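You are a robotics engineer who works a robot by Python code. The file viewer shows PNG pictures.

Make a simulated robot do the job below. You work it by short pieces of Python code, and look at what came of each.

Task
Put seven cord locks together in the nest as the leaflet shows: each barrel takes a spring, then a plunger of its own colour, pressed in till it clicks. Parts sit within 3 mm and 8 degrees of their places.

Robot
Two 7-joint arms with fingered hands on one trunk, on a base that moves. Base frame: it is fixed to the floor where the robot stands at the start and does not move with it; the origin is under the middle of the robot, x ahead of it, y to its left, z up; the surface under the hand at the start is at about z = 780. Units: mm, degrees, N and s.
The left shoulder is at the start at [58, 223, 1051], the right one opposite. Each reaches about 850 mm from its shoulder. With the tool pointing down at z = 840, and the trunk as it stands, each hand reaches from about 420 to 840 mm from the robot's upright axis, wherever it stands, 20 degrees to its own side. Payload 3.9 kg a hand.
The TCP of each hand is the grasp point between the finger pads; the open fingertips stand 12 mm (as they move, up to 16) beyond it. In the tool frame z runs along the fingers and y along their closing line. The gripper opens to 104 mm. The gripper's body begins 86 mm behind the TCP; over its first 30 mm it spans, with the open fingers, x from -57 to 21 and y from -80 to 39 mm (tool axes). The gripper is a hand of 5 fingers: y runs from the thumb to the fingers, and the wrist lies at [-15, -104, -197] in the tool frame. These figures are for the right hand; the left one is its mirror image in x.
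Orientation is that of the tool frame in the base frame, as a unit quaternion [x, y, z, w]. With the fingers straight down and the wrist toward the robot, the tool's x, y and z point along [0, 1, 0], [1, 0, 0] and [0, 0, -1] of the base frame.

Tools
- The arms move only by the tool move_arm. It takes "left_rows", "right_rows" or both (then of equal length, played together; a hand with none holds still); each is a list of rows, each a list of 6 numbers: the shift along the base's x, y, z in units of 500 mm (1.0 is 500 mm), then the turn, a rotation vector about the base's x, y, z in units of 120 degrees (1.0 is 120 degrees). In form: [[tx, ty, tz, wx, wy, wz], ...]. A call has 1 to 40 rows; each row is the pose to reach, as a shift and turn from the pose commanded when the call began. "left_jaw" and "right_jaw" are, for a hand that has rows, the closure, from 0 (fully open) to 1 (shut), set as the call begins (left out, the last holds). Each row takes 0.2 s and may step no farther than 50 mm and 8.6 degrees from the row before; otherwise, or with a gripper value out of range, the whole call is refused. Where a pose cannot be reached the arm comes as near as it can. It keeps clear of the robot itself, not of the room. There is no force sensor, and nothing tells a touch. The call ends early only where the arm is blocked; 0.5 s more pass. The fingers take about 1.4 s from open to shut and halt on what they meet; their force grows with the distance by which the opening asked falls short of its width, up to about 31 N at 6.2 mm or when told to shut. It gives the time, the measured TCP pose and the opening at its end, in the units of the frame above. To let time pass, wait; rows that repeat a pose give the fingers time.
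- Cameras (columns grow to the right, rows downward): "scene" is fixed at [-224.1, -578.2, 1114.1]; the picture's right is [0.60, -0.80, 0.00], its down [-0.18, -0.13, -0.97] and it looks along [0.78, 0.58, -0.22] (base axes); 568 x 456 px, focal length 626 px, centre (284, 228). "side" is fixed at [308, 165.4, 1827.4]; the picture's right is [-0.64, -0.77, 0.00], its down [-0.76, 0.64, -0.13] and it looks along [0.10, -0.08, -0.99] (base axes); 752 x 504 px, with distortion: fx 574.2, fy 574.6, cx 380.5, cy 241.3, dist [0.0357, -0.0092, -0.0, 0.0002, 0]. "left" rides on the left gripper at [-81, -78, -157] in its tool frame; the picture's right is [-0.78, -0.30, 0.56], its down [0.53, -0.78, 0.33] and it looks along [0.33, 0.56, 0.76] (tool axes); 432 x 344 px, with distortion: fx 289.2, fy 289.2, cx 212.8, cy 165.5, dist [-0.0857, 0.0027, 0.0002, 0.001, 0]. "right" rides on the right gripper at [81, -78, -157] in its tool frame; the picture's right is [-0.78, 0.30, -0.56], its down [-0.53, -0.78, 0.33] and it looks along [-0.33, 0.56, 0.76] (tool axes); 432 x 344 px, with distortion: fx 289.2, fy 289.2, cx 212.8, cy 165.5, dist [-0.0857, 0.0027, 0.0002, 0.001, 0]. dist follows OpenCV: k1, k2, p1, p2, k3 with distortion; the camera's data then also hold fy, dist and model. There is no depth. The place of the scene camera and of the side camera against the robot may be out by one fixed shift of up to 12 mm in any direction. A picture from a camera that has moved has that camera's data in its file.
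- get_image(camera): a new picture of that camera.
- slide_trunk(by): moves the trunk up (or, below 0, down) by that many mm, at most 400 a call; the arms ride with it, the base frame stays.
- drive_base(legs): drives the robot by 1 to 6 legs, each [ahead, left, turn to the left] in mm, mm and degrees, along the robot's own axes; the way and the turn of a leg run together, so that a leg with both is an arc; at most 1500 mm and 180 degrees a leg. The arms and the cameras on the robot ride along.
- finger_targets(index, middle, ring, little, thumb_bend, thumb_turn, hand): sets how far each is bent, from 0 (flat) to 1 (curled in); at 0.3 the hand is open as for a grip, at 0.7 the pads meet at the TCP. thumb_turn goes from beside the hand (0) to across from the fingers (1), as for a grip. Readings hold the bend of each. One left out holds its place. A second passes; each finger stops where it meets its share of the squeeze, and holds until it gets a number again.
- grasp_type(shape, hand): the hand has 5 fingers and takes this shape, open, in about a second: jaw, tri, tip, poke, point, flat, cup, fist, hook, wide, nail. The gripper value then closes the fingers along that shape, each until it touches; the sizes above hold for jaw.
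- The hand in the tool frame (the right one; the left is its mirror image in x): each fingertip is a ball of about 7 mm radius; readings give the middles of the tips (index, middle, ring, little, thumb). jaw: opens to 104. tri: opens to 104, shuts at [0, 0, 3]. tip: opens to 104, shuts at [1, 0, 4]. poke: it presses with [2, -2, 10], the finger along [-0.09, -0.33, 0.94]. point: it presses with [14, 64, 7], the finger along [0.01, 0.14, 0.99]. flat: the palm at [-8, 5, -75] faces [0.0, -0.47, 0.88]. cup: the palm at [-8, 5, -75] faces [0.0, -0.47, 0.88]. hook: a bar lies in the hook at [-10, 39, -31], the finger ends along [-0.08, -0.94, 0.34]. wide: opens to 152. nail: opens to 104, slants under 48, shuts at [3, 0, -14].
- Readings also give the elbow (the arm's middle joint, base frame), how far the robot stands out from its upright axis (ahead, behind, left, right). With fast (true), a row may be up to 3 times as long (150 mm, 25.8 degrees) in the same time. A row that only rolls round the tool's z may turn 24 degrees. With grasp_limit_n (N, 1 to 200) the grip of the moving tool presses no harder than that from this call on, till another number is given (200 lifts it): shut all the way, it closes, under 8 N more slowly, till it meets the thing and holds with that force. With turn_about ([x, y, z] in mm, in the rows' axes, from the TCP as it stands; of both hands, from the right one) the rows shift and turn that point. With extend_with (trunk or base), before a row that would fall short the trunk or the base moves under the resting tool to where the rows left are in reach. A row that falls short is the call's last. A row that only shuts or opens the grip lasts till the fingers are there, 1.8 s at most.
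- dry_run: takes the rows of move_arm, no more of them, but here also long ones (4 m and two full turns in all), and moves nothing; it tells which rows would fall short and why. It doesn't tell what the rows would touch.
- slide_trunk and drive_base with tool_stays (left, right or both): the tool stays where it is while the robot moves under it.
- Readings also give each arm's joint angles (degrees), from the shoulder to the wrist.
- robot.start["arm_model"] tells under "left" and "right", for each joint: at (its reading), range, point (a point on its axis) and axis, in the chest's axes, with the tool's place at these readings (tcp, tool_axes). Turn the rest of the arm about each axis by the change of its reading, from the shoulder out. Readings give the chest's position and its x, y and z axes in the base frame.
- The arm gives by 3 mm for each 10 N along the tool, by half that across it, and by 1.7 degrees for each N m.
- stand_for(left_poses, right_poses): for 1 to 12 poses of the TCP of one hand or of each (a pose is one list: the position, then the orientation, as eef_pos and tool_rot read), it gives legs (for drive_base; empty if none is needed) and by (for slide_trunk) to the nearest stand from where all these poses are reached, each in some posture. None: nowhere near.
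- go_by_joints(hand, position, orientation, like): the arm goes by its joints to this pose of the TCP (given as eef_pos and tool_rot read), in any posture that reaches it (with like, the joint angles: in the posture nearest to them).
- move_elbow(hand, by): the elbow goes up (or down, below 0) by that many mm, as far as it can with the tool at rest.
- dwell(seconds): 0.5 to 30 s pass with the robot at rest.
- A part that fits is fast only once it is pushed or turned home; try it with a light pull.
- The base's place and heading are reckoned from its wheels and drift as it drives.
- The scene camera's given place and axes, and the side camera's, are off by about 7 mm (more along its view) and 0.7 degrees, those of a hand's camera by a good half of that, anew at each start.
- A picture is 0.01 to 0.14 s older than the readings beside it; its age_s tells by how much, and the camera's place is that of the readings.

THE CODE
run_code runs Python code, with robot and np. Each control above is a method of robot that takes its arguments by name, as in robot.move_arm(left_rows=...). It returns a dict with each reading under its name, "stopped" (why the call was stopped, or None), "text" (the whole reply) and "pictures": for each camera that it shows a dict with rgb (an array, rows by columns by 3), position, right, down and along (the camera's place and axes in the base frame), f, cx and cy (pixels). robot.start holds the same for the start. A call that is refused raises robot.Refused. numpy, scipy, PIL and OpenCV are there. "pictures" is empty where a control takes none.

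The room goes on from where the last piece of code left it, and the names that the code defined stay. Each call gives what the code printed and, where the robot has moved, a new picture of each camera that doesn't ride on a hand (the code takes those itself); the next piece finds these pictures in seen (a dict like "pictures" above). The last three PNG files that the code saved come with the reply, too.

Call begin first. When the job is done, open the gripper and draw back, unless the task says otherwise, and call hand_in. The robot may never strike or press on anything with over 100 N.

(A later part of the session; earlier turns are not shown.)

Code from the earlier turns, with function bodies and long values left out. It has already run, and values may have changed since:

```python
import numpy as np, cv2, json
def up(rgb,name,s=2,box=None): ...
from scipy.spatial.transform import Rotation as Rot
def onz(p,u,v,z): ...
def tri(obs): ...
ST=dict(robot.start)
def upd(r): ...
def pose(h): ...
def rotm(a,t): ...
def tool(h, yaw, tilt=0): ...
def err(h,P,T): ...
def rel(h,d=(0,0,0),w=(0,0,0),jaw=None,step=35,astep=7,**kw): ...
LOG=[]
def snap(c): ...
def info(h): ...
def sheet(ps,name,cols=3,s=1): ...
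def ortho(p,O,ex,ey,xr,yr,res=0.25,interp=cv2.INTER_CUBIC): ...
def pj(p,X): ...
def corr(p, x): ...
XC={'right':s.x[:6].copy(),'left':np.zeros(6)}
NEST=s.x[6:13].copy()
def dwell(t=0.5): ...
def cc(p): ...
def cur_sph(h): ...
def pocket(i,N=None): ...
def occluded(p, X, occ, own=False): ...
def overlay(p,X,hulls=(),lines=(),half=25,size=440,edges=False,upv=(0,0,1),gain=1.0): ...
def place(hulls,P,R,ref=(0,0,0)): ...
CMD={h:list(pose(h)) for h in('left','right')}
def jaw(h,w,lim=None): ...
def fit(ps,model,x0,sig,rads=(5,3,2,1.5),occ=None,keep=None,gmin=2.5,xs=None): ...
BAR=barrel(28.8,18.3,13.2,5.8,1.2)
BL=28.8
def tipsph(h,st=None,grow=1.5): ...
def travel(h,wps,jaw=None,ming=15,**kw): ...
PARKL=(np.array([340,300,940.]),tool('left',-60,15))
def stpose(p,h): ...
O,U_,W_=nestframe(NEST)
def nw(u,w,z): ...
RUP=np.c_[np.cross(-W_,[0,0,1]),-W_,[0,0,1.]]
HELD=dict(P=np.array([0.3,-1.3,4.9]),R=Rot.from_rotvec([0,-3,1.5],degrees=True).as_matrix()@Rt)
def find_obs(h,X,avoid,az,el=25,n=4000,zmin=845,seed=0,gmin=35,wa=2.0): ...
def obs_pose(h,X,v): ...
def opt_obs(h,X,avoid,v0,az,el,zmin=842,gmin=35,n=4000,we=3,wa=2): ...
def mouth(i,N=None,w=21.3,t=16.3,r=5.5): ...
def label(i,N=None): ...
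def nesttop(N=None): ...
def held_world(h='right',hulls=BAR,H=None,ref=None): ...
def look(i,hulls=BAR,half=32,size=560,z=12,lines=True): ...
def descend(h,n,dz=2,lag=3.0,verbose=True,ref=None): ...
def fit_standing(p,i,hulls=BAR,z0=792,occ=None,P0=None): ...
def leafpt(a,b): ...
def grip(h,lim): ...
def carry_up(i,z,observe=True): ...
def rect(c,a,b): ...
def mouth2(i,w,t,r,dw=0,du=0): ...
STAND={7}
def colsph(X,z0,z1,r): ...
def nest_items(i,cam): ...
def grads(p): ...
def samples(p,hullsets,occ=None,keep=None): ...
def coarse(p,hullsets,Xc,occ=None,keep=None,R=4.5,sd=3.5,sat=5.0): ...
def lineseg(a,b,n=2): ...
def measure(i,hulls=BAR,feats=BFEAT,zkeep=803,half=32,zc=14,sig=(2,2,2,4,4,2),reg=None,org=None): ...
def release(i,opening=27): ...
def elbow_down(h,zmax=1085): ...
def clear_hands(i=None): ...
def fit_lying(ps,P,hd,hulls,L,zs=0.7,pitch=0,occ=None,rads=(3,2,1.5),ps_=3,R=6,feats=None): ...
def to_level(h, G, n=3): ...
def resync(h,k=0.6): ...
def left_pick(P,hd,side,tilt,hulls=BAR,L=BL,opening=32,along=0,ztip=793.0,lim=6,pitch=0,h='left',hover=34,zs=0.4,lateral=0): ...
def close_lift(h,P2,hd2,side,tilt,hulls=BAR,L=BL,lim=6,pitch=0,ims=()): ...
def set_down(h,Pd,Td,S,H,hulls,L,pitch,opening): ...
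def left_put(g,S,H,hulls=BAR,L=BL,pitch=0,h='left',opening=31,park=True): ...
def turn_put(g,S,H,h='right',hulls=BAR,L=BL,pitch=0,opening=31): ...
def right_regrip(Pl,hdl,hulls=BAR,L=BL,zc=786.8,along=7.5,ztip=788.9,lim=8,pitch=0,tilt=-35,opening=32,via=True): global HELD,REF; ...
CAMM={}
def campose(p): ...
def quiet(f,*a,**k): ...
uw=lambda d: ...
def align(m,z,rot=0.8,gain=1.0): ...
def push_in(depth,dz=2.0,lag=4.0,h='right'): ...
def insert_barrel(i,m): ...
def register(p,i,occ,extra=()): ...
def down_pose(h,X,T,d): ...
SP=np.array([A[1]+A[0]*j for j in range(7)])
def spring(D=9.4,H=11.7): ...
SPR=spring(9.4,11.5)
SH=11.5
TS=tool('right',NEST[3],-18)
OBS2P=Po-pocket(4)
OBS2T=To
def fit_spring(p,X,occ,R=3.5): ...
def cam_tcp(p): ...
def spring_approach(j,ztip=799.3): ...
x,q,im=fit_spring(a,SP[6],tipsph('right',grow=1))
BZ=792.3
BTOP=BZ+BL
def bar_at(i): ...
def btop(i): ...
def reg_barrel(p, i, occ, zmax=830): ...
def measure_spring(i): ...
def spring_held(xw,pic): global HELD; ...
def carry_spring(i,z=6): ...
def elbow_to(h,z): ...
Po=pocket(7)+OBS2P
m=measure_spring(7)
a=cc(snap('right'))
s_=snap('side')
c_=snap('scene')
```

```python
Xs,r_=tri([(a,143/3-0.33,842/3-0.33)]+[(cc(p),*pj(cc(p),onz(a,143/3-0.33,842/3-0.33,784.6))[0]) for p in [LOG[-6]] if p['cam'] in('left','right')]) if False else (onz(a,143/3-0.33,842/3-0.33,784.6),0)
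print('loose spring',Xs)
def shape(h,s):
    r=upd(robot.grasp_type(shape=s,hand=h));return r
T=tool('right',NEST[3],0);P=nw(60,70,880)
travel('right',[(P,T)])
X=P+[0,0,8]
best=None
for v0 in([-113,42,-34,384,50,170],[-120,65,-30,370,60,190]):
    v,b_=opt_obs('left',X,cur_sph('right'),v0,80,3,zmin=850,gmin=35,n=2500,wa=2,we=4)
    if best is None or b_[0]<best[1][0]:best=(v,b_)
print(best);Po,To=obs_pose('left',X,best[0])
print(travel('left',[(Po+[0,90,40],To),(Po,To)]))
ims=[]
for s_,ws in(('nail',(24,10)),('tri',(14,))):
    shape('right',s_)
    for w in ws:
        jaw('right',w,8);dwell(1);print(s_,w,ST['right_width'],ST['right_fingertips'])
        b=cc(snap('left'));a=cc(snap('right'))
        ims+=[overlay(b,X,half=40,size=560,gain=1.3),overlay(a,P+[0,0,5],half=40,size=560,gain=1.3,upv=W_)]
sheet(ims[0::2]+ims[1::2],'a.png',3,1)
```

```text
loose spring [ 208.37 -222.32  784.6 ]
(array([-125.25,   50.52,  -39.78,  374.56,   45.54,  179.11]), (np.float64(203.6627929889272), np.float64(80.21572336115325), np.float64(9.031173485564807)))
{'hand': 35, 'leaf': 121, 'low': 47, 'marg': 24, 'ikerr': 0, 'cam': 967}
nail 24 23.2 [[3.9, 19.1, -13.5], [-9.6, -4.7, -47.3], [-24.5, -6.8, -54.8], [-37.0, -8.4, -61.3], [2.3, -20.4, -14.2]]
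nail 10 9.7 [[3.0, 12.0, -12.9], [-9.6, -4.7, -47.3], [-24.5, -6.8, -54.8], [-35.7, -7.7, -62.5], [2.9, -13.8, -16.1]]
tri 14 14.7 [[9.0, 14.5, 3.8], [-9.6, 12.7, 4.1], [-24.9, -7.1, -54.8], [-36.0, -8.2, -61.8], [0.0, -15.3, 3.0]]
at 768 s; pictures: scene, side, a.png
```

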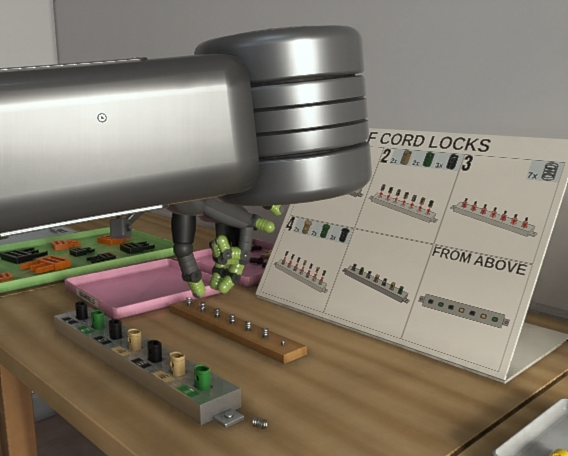

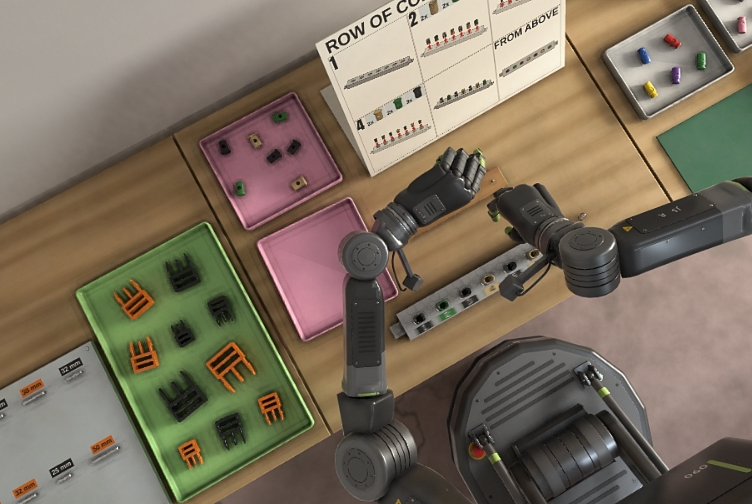

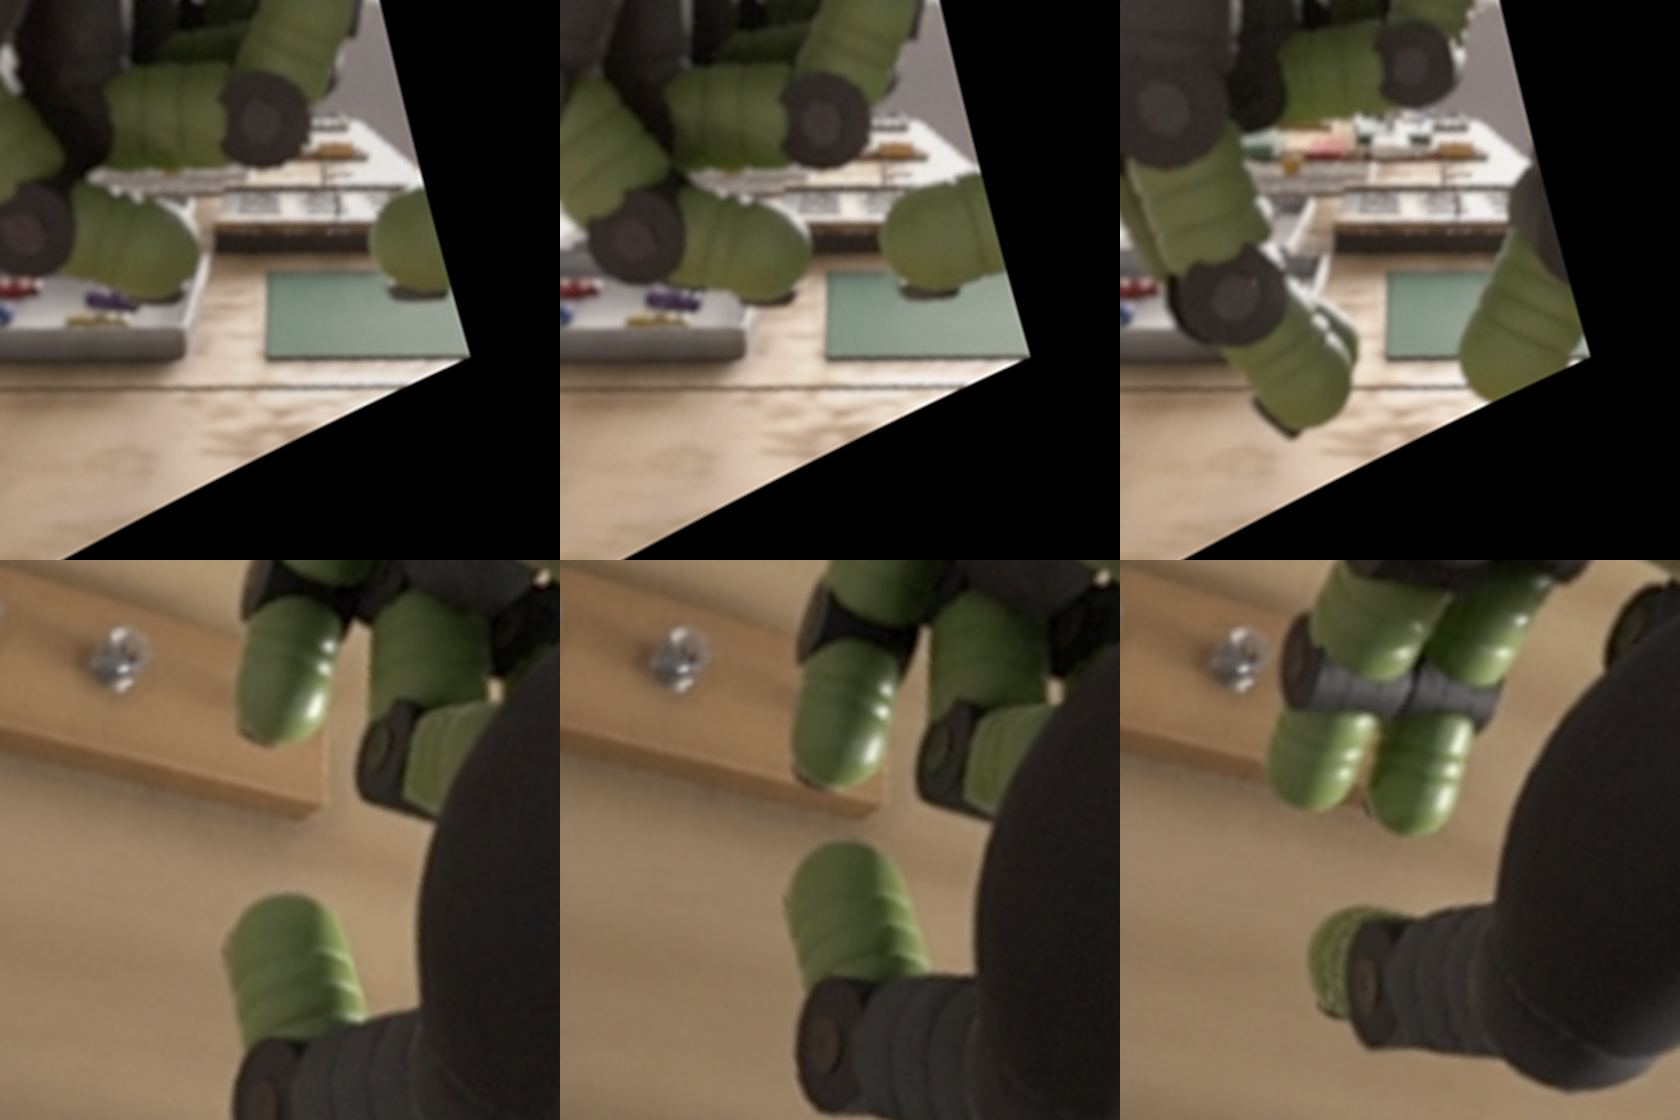

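```python
travel('left',[(CMD['left'][0]+[0,90,40],CMD['left'][1]),PARKL])
shape('right','tip');jaw('right',14,8)
def tcp_z(a): return 0.5*(cam_tcp(a)[2]+pose('right')[0][2])
def spring_approach(j,ztip=802.0,T=None,tip=np.array([1.0,-0.5,3.5]),opening=14):
    T=TS if T is None else T
    G=np.r_[SP[j][:2],ztip]-T@tip
    travel('right',[(G+[0,-10,45],T),(G+[0,-10,16],T)],jaw=1-opening/104);dwell()
    a=cc(snap('right'));x,q,im=fit_spring(a,SP[j],tipsph('right',grow=1));ims=[im]
    if np.linalg.norm(x-SP[j])>4.5 or q['n']<12: sheet(ims,'a.png',1);raise RuntimeError('spring fit')
    G=np.r_[x[:2],ztip]-T@tip;d=G-cam_tcp(a);d[2]=G[2]-tcp_z(a);w=err('right',G,T)[1]
    rel('right',np.r_[d[:2],d[2]+9],w if np.linalg.norm(w)>0.6 else (0,0,0),step=8);dwell();z1=tcp_z(snap('right'))
    rel('right',[0,0,-9+0.5*(G[2]+9-z1)],step=3);dwell()
    for k in range(4):
        a=cc(snap('right'));x,q,im=fit_spring(a,x,tipsph('right',grow=0.5),R=2.5);ims.append(im)
        G=np.r_[x[:2],ztip]-T@tip;d=G-cam_tcp(a);d[2]=G[2]-tcp_z(a);print('off',uw(d),q['n'],q['med'])
        if abs(d@U_)<0.55 and abs(d@W_)<1.0 and abs(d[2])<1.0:break
        rel('right',d*[0.8,0.8,0.5]);dwell()
    return x,ims
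def pinch_view(p,half=16,size=400):
    q=dict(LOG[p['id']]);c,C=CAMM['right'];q['position']=c;q['right'],q['down'],q['along']=C.T;q=corr(q,XC['right'])
    return overlay(q,[1,-0.5,4],half=half,size=size,gain=1.3,upv=(0,1,0))
x,ims=spring_approach(5)
pv=[pinch_view(LOG[-1])]
jaw('right',0,2);dwell(2);print(ST['right_width']);pv.append(pinch_view(snap('right')))
rel('right',[0,0,2.5],step=1.5);pv.append(pinch_view(snap('right')))
for k in range(5):
    dwell(3);print(ST['right_width'],ST['right_fingertips'][0],ST['right_fingertips'][4]);pv.append(pinch_view(snap('right')))
sheet(pv,'a.png',4)
```

```text
off [1.7 0.4 0.4] 23 0.29
off [0.9 1.1 0.4] 22 0.29
off [-0.2 -1.3  0.2] 23 0.22
off [-0.2 -1.3  0.1] 24 0.23
6.9
7.3 [1.2, 9.9, 3.6] [0.0, -10.8, 3.3]
7.3 [1.2, 9.9, 3.6] [0.0, -10.8, 3.3]
7.3 [1.2, 9.9, 3.6] [0.0, -10.8, 3.3]
7.3 [1.2, 9.9, 3.6] [0.0, -10.8, 3.3]
7.3 [1.2, 9.9, 3.6] [0.0, -10.8, 3.3]
at 802 s; pictures: scene, side, a.png
```

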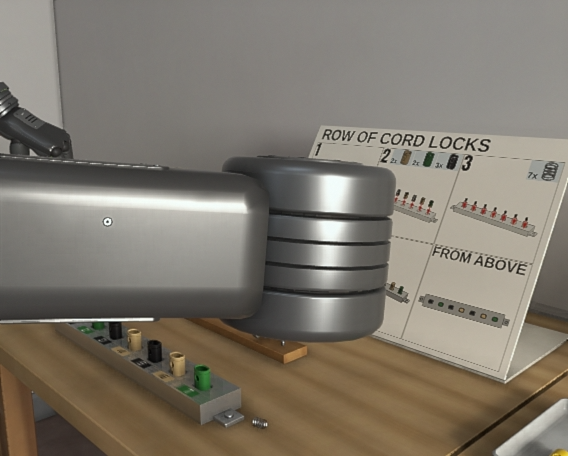

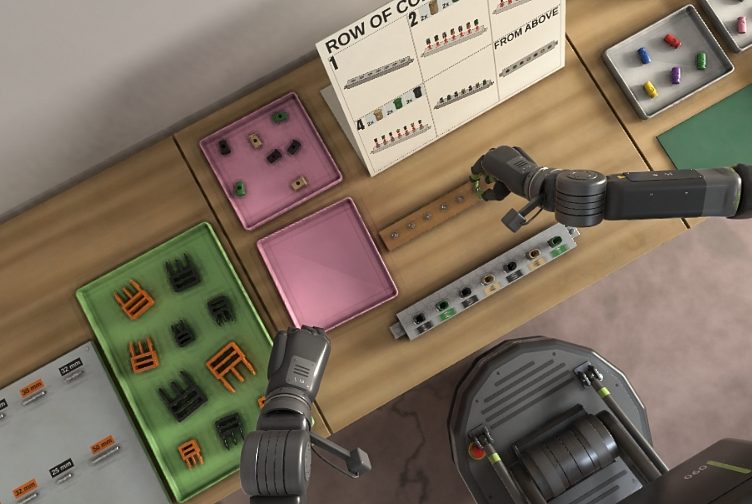

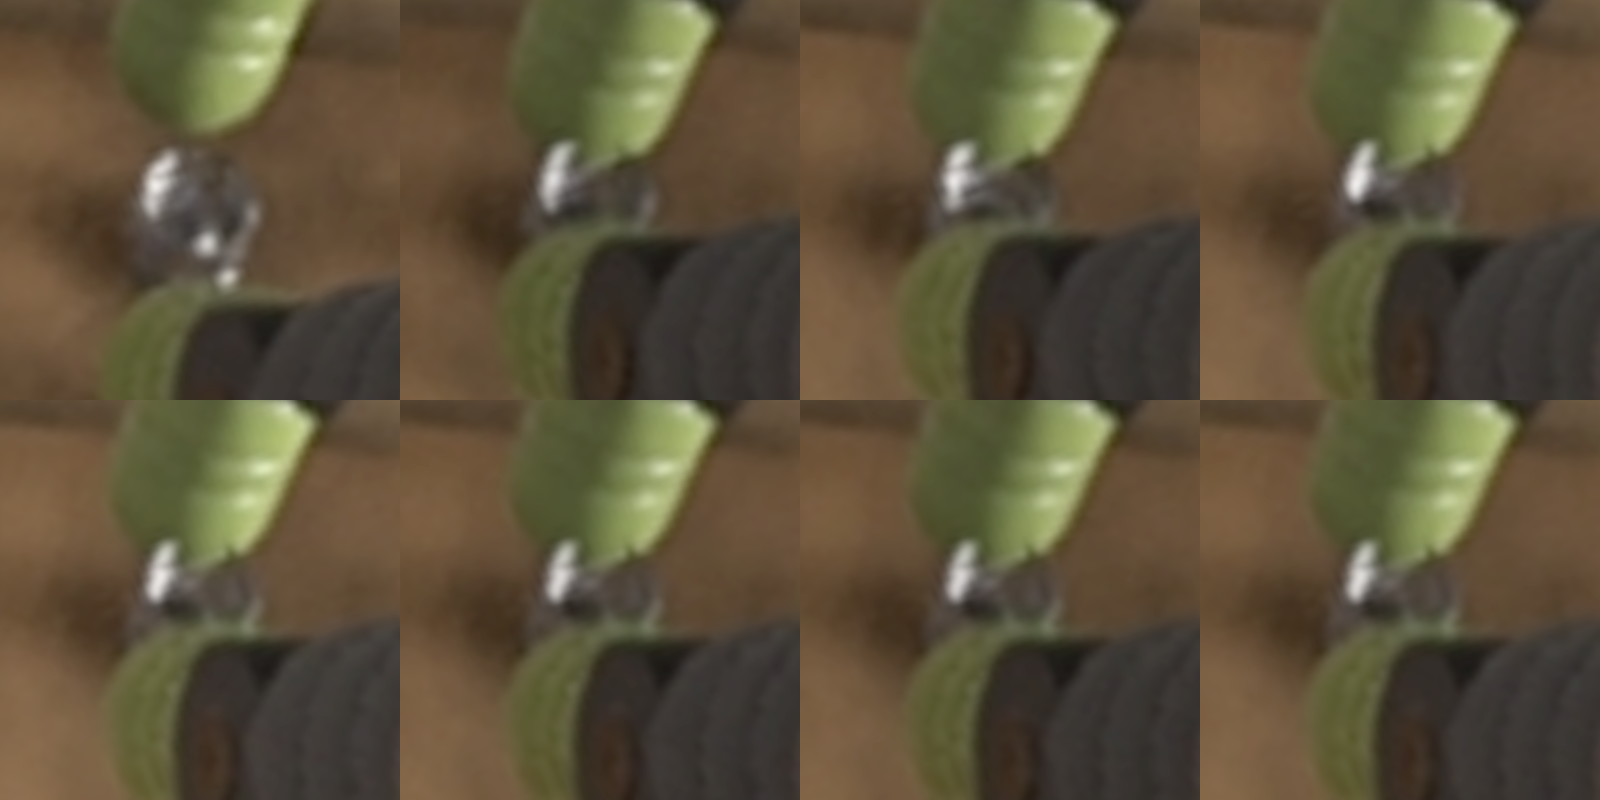

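```python
old=[p for p in LOG if p['cam']=='right' and p['st']['right_shape']=='tip' and 2<p['st']['right_width']<6 and 730<p['st']['clock']<740]
pv=[pinch_view(p) for p in old[:2]]
pic0=LOG[-7]
rel('right',[0,0,6],step=2);dwell();pv.append(pinch_view(snap('right')))
for k in range(5):
    rel('right',[0,0,5],step=5);rel('right',W_*-8);rel('right',W_*8);rel('right',[0,0,-5]);dwell(1);print(ST['right_width']);pv.append(pinch_view(snap('right')))
    if ST['right_width']<3:break
sheet(pv,'a.png',4)
```

```text
5.7
5.7
5.7
5.7
5.7
at 820 s; pictures: scene, side, a.png
```

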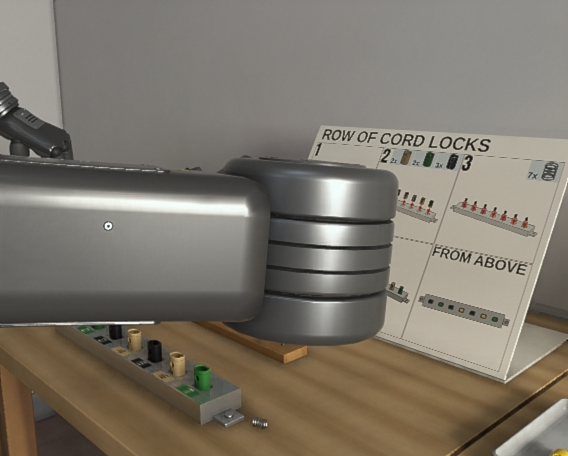

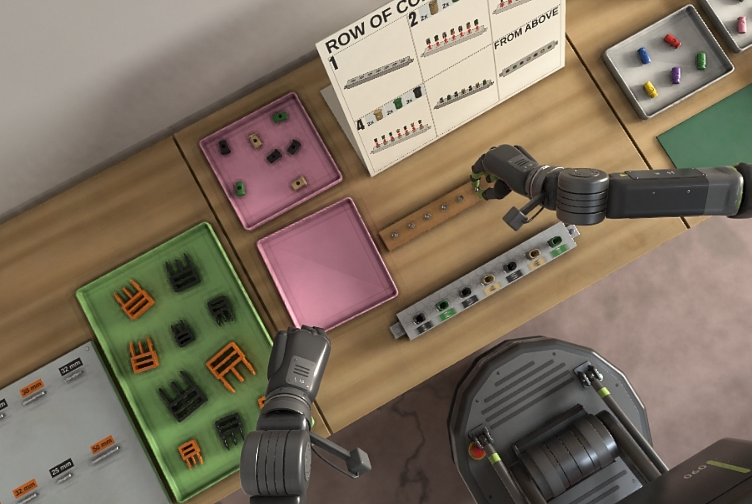

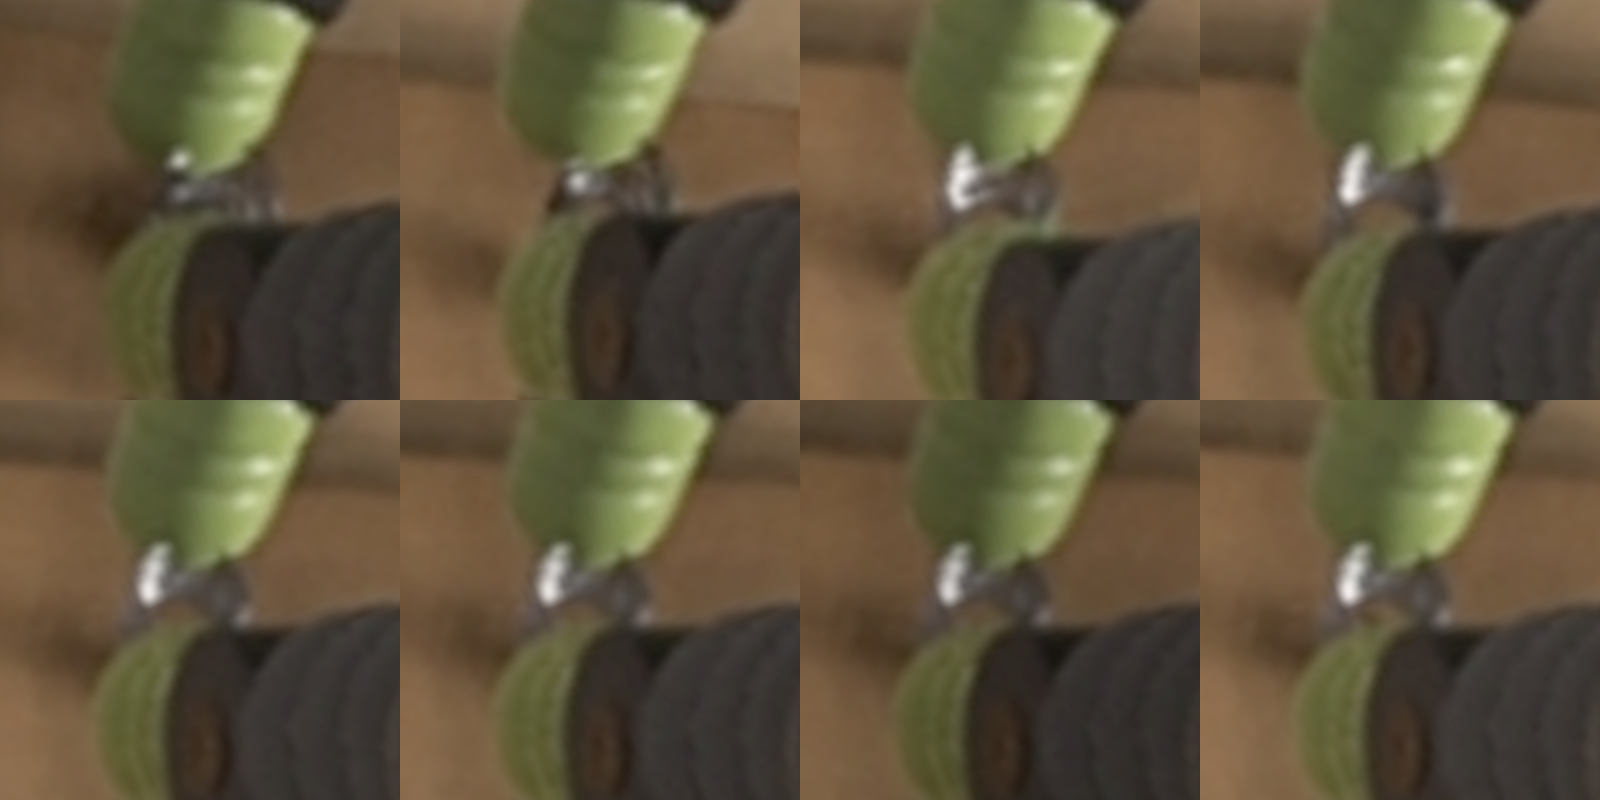

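```python
pics=[p for p in LOG if p['cam']=='right' and p['st']['right_width']>11];spring_held(x,pics[-1])
def carry_spring(i,z=6):
    Pi=btop(i)+[0,0,z+SH/2]-TS@HELD['P'];P_=CMD['right'][0].copy();P_[2]=max(P_[2],822)
    near=Pi+W_*55;near[2]=P_[2];up_=Pi+W_*45+[0,0,8]
    travel('right',[(P_,TS),(near+W_*30,TS),(up_,TS),(Pi+[0,0,8],TS),(Pi,TS)],step=10)
    w=ST['right_width'];print('width',w)
    if w<2.5: raise RuntimeError('lost')
    Po=pocket(i)+OBS2P;travel('left',[(Po+[0,110,55],OBS2T)])
    if ST['left_elbow'][2]<990: elbow_to('left',1020)
    travel('left',[(Po,OBS2T)]);dwell()
def reg_barrel(p,i,occ,zmax=830):
    if p['cam']=='right': r,x,q,its=register(p,i,occ);R=1.2
    else: r=dict(p);x=np.zeros(2);q=dict(n=0);its=[];R=4.2
    H=bar_at(i);n=btop(i)-p['position'];n/=np.linalg.norm(n);e1=np.cross(n,[0,0,1]);e1/=np.linalg.norm(e1);e2=np.cross(e1,n);B=np.c_[e1,e2]
    o2=np.vstack([occ]+[colsph(pocket(j),806,814,9.5) for j in STAND if np.linalg.norm(pocket(j)-p['position'])<np.linalg.norm(pocket(i)-p['position'])-20])
    kp=lambda X,k:(X[:,2]>806)&(X[:,2]<zmax)
    rim=H[60:80];sets=[[H]]+([[rim]] if p['cam']=='left' else [])
    grads(r);d=coarse(r,sets,btop(i),o2,kp,R=R,sd=3.0);pp=[dict(r) for s in sets]
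    y,q2=fit(pp,lambda y,k:[sets[k][0]+B@y],np.zeros(2),[0.5,0.5] if p['cam']=='right' else [3,3],rads=(1.5,1.2),occ=o2,keep=kp,gmin=1.5,xs=B.T@d)
    r=dict(r);r['position']=r['position']-B@y
    return r,np.r_[x[:2],y],dict(n=(q['n'],q2['n']),med=q2['med']),[H[cv2.convexHull(pj(r,H).astype(np.float32),returnPoints=False)[:,0]],rim]+its
def measure_spring(i):
    raw=[cc(snap(c)) for c in('right','left')];P_,T_=campose(raw[0]);Pp=P_+T_@HELD['P']
    fing=tipsph('right',grow=1.5);occ=np.vstack([fing,np.r_[Pp,6.0]]);ps=[];L=[]
    for p0 in raw:
        p,x,q,its=reg_barrel(p0,i,occ if p0['cam']=='right' else np.zeros((0,4)));ps.append(p);L.append(its);print(p['cam'],x,q,end=' | ')
    sh=ps[0]['position']-raw[0]['position'];Pp=Pp+sh
    kp=lambda X,k:(X[:,2]<Pp[2]-1.5) if k==1 else ~occluded(ps[0],X,tipsph('right',grow=0.0)+np.r_[sh,0])
    H=lambda P,w:place(SPR,P,Rot.from_rotvec([w[0],w[1],0],degrees=True).as_matrix(),(0,0,SH/2))
    d=coarse(ps[1],[H(Pp,(0,0))],Pp,None,lambda X,k:kp(X,1),R=3,sd=2.5)
    pp=[dict(p) for p in ps];Pp=Pp+d
    x,q=fit(pp,lambda x,k:H(x[:3],x[3:5]),np.r_[Pp,0,0],[0.7,0.7,0.7,2,2],rads=(1.5,1.2),keep=kp,gmin=1.5)
    Hs=H(x[:3],x[3:5]);bot=Hs[0][:24].mean(0);d=bot-btop(i)
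    print('\n bottom u %.1f w %.1f z %.1f'%(d@U_,d@W_,d[2]),x[3:],q['n'],q['med'])
    ims=[overlay(pp[k],btop(i)+[0,0,3],Hs,L[k][:2],half=20,size=560,gain=1.4,edges=True,upv=W_ if k==0 else (0,0,1)) for k in(0,1)]
    return dict(d=d,bot=bot,ims=ims,ps=ps,w=np.zeros(3),P=pose('right')[0])
carry_spring(7,7);m=measure_spring(7);sheet(m['ims'],'a.png',2,1.4)
```

```text
held at [-0.17 -0.3   7.91]
width 4.1
right [ 0.45 -1.45 -0.04  0.36] {'n': (164, 9), 'med': 0.16} | left [ 0.    0.    1.04 -0.19] {'n': (0, 87), 'med': 0.31} | 
 bottom u 0.1 w -2.3 z 6.7 [0.02 0.35] 31 0.22
at 831 s; pictures: scene, side, a.png
```

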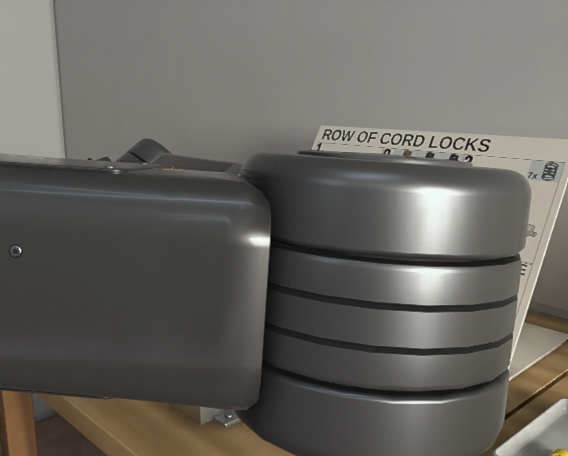

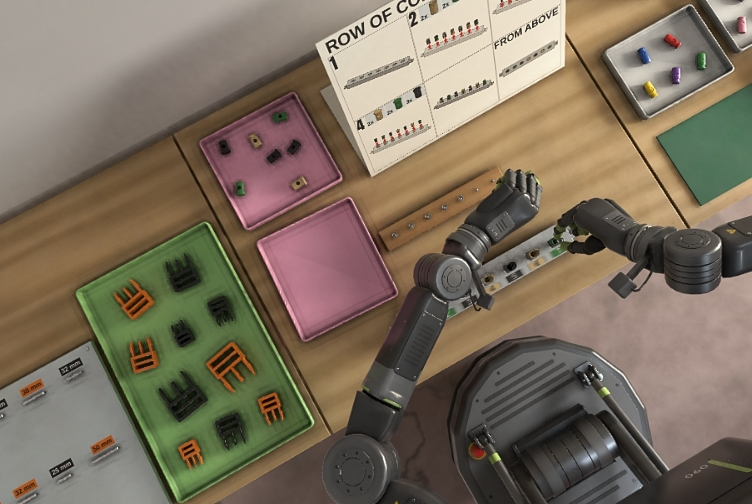

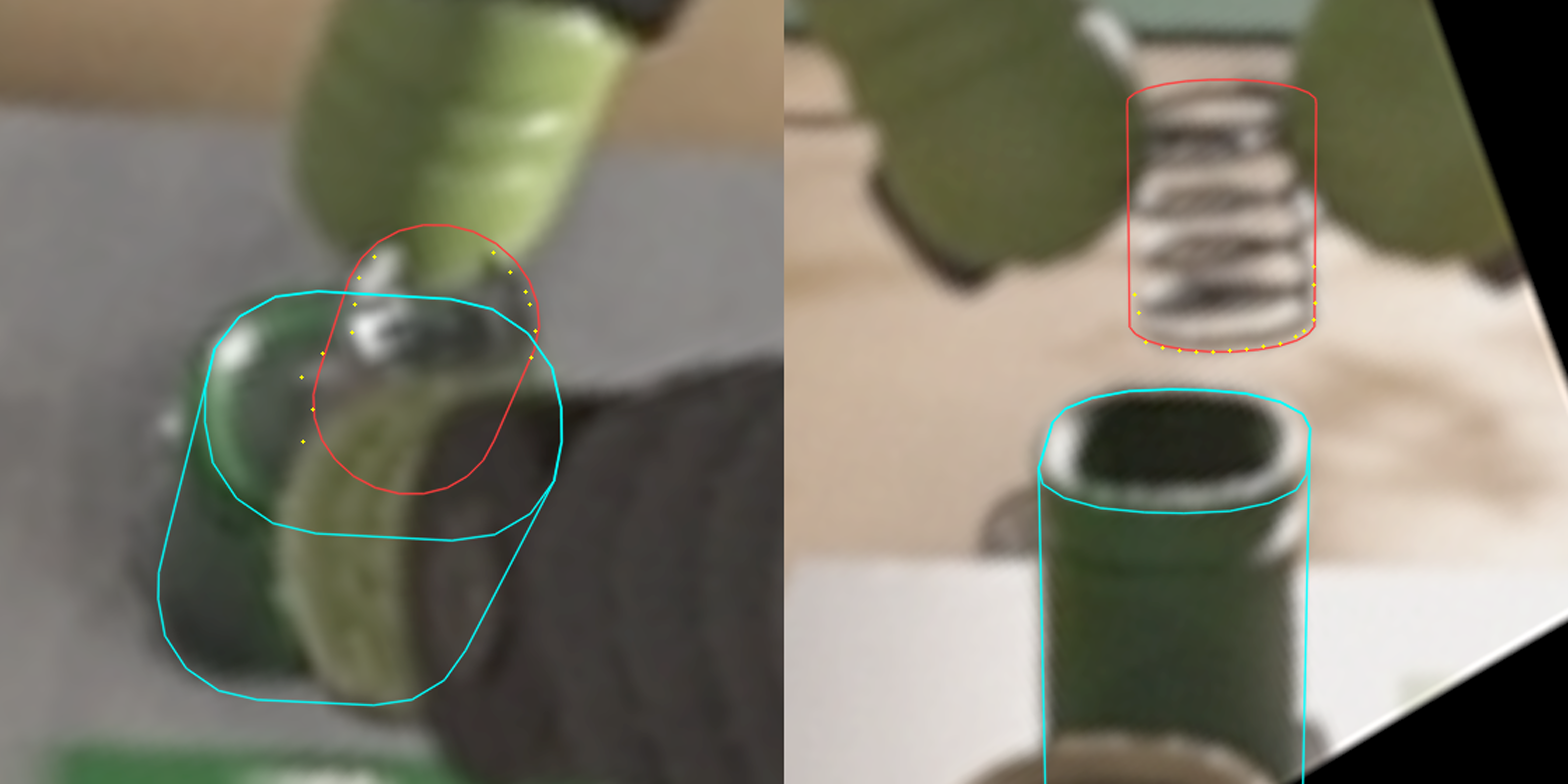

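```python
UOFF=-0.4
def align_spring(i,m,z=1.8):
    for k in range(5):
        d=m['d']-U_*UOFF;g=1 if k==0 else 0.8
        rel('right',-d*[g,g,1]+[0,0,z],step=3);dwell();m=measure_spring(i);d=m['d']-U_*UOFF
        if abs(d@W_)<0.45 and abs(d@U_)<0.9:break
    return m
m=align_spring(7,m);ims=m['ims']
d=m['d']
if abs(d@W_)<0.6:
    rel('right',[0,0,-d[2]-2.2],step=1.5);dwell();a,b,im=look(7,half=20,z=22);ims=ims+im;info('right')
sheet(ims,'a.png',2,1.2)
```

```text
right [-0.56 -0.11 -0.04 -0.25] {'n': (154, 7), 'med': 0.18} | left [0.   0.   0.96 0.23] {'n': (0, 79), 'med': 0.38} | 
 bottom u -0.8 w 0.4 z 2.0 [-0.28  0.6 ] 29 0.23
right pos [212.3, -145.9, 832.4] q [92.1, 50.7, -91.9, 127.3, 46.6, -65.7, 92.6] w 5.1 tips [1.4, 10.2, 3.9] [0.8, -12.0, 3.1] elbow [-43.4, -475.1, 1035.8]
at 834 s; pictures: scene, side, a.png
```

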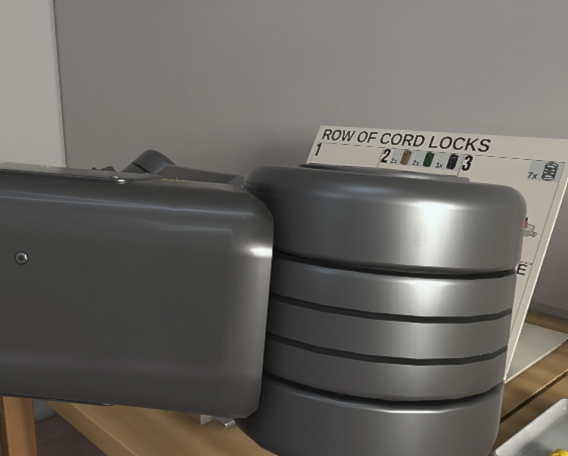

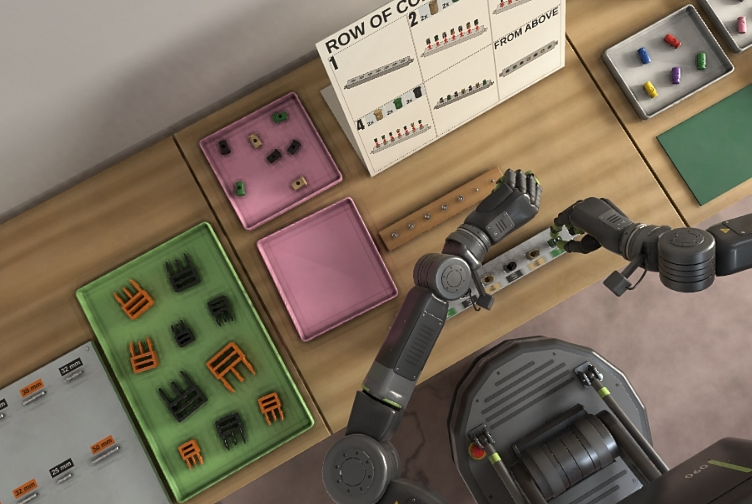

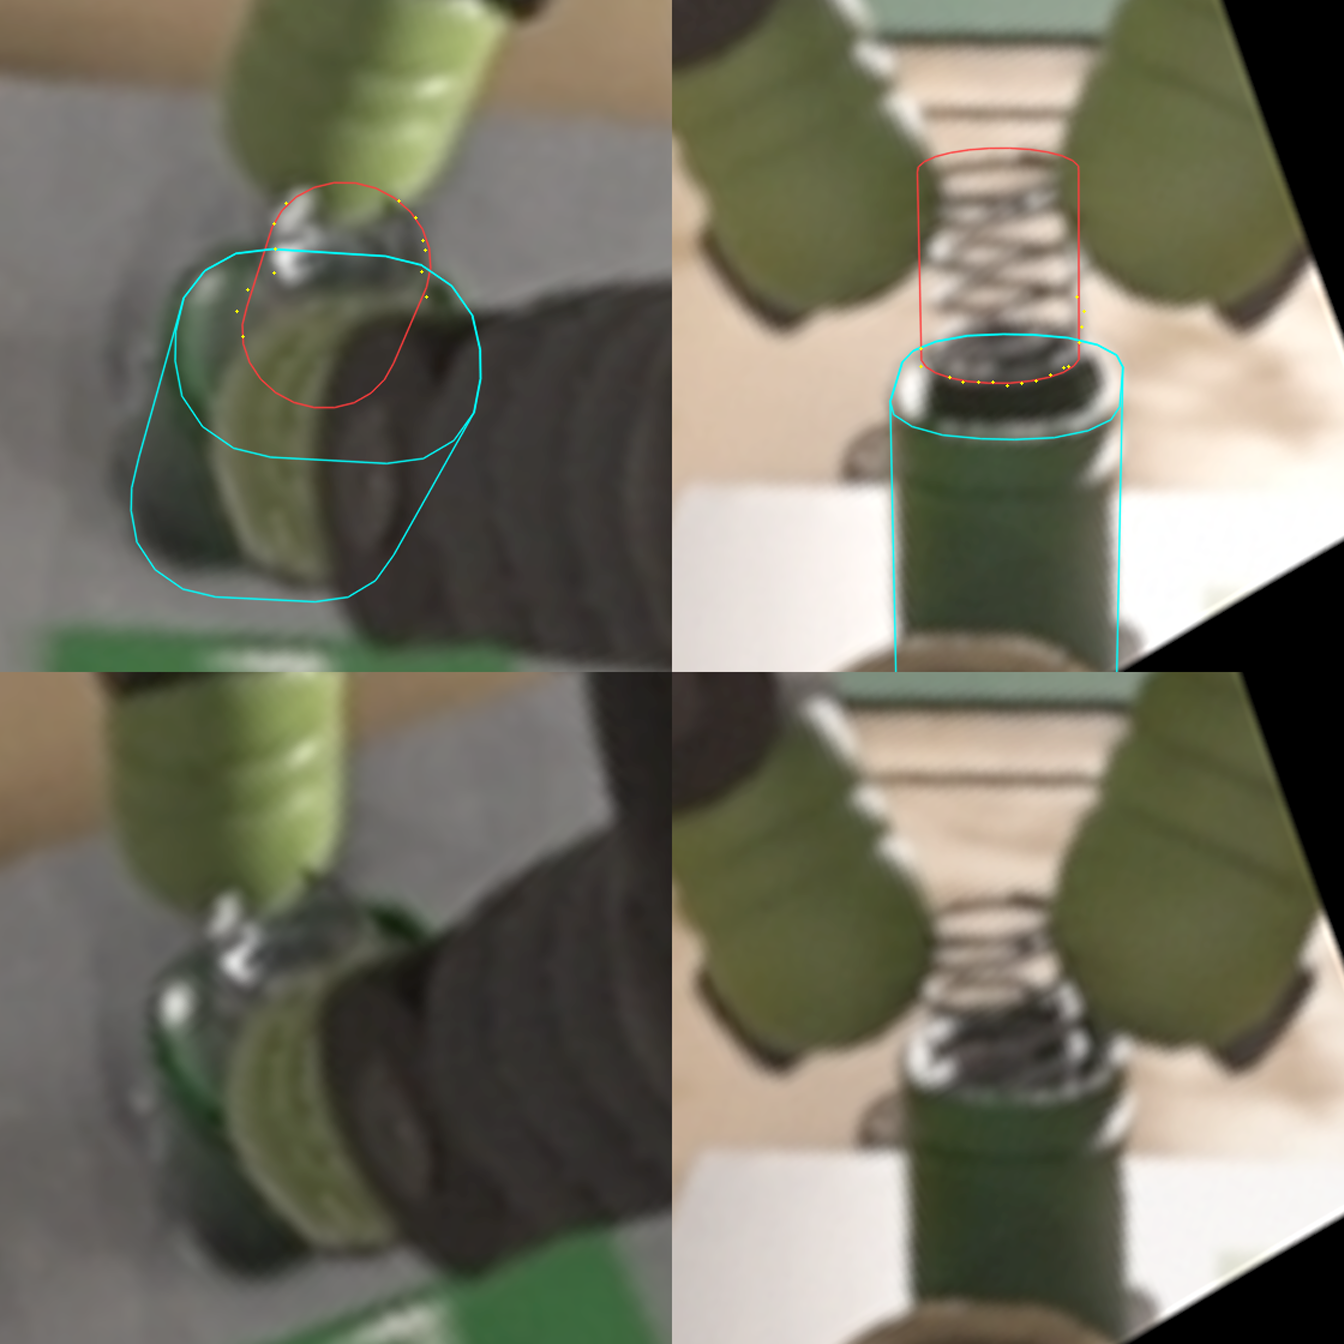

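```python
rel('right',W_*-0.8+[0,0,-1.2]);dwell();a,b,im=look(7,half=20,z=22)
jaw('right',15,8);dwell(1);a,b,im2=look(7,half=20,z=22)
rel('right',[0,0,25],step=6)
travel('left',[(CMD['left'][0]+[0,110,55],CMD['left'][1]),PARKL])
TD=tool('right',30,0)@rotm([1,0,0],22)
def peek(i,du=0,dw=0,d=200,T=None):
    T=TD if T is None else T
    P=down_pose('right',btop(i)+U_*du+W_*dw,T,d)
    travel('right',[(P+[0,0,12],T),(P,T)]);dwell();return cc(snap('right'))
def topview(p,i,z=None,half=13,size=400,gamma=0.55):
    X=btop(i).copy()
    if z is not None:X[2]=z
    im=ortho(p,X,U_,W_,(-half,half-1e-6),(-half+1e-6,half),2*half/size);return (255*(im/255.)**gamma).astype(np.uint8)[:size,:size]
rel('right',[0,0,25]);p=peek(7)
sheet([im[1],im2[1],topview(p,7,size=560)],'a.png',3,1)
```

```text
at 847 s; pictures: scene, side, a.png
```

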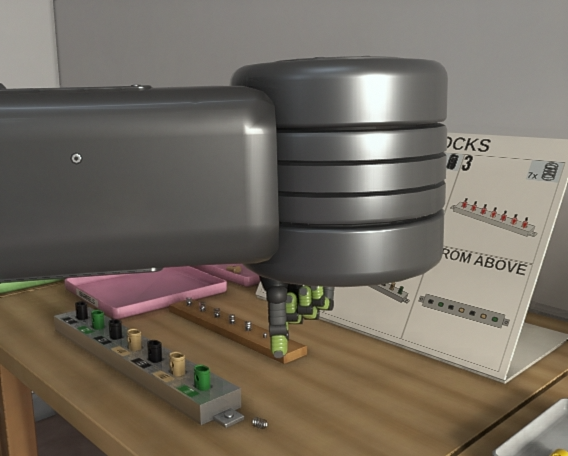

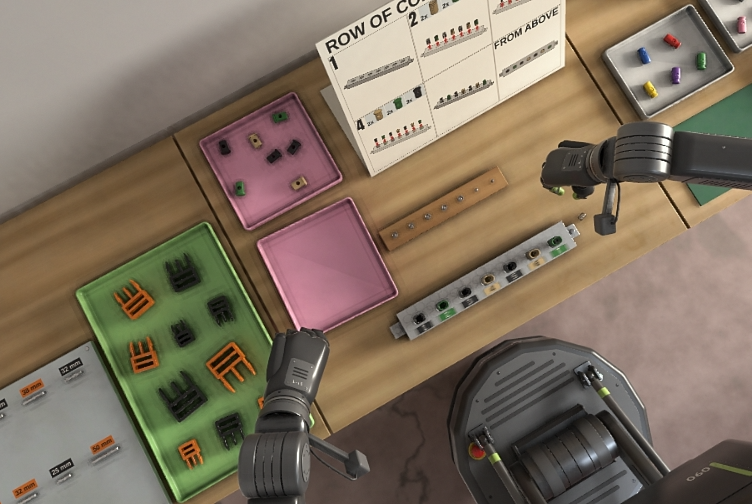

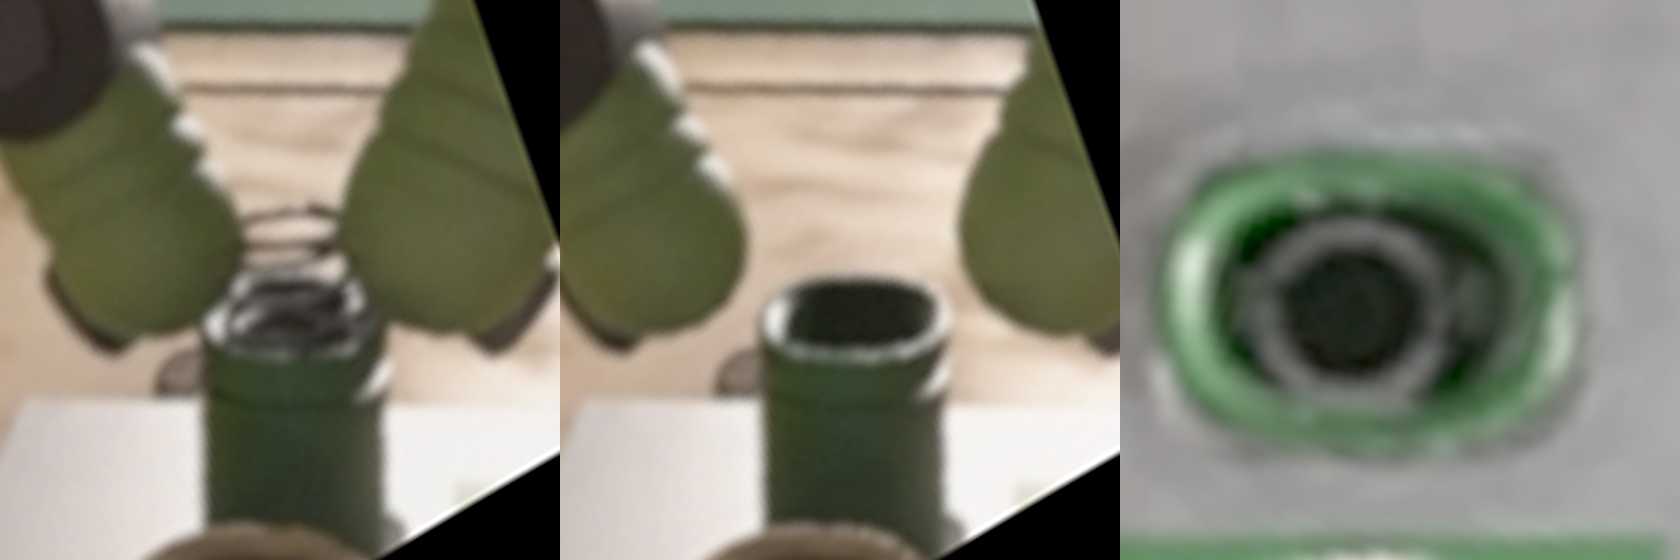

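```python
p2=peek(7,du=-30)
tv=[topview(p,7,805),topview(p2,7,805)]
def spring_pick(j):
    x,ims=spring_approach(j);pic=LOG[-1]
    pv=[pinch_view(pic)]
    jaw('right',0,2);dwell(2);pv.append(pinch_view(snap('right')));w=[ST['right_width']]
    rel('right',[0,0,3],step=1.5);dwell(2);pv.append(pinch_view(snap('right')));w.append(ST['right_width'])
    spring_held(x,pic);print('widths',w)
    return [cv2.resize(ims[-1],(400,400))]+pv
travel('right',[(CMD['right'][0]+[30,30,25],tool('right',10,-10))])
pv=spring_pick(4)
sheet(tv+pv,'a.png',3,1.2)
```

```text
off [-0.5  1.9 -1.1] 21 0.17
off [ 0.1  1.1 -1.6] 21 0.17
off [-0.6  0.1  0.6] 23 0.23
off [-0.7  0.   0.5] 24 0.21
held at [ 0.55 -0.3   7.05]
widths [4.7, 4.7]
at 864 s; pictures: scene, side, a.png
```

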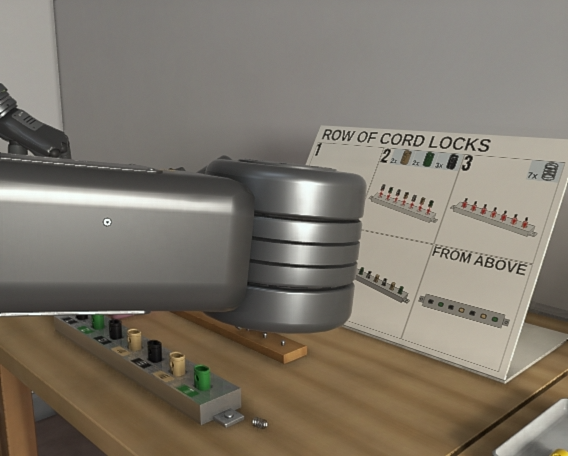

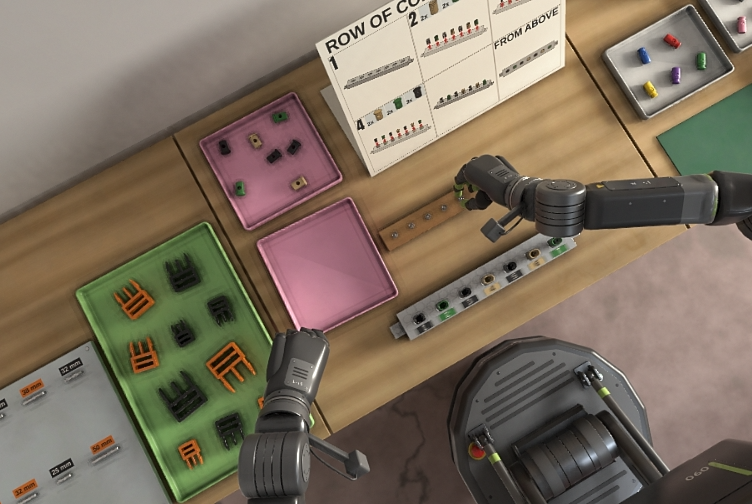

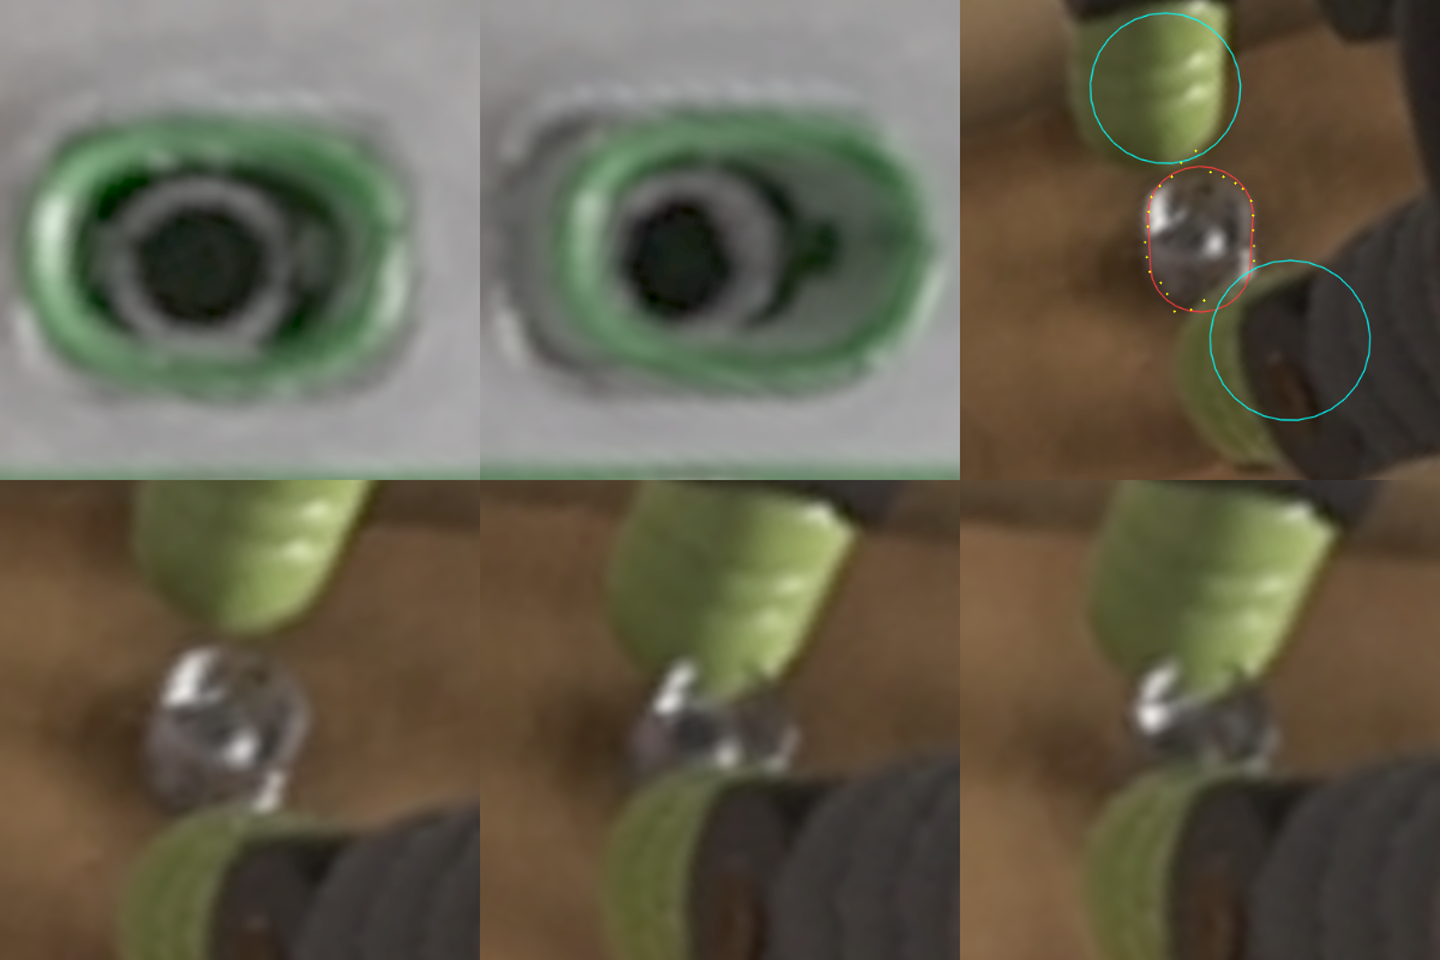

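```python
def spring_to(i):
    rel('right',[0,0,7],step=2);dwell(1)
    carry_spring(i,7);m=measure_spring(i);im0=m['ims']
    if abs(m['d']@W_)>5 or abs(m['d']@U_)>4 or abs(m['d'][2]-7)>4: sheet(im0,'a.png',2);raise RuntimeError('odd measure')
    m=align_spring(i,m);ims=m['ims'];d=m['d']
    if abs(d@W_)>0.6: sheet(ims,'a.png',2);raise RuntimeError('not aligned')
    rel('right',[0,0,-d[2]-2.4],step=1.5);dwell();a,b,im=look(i,half=20,z=22)
    return ims+im[1:]
UOFF=0.0
ims=spring_to(6);sheet(ims,'a.png',3,1)
```

```text
width 4.7
right [ 0.67 -0.43  0.38 -0.2 ] {'n': (190, 12), 'med': 0.13} | left [0.   0.   2.22 0.36] {'n': (0, 89), 'med': 0.29} | 
 bottom u 3.4 w -2.8 z 3.4 [1.04 1.77] 30 0.35
right [-1.26  0.7   0.51 -0.16] {'n': (187, 7), 'med': 0.15} | left [0.   0.   2.23 0.53] {'n': (0, 78), 'med': 0.32} | 
 bottom u 0.2 w 0.4 z 3.8 [-0.74  0.21] 31 0.26
at 880 s; pictures: scene, side, a.png
```

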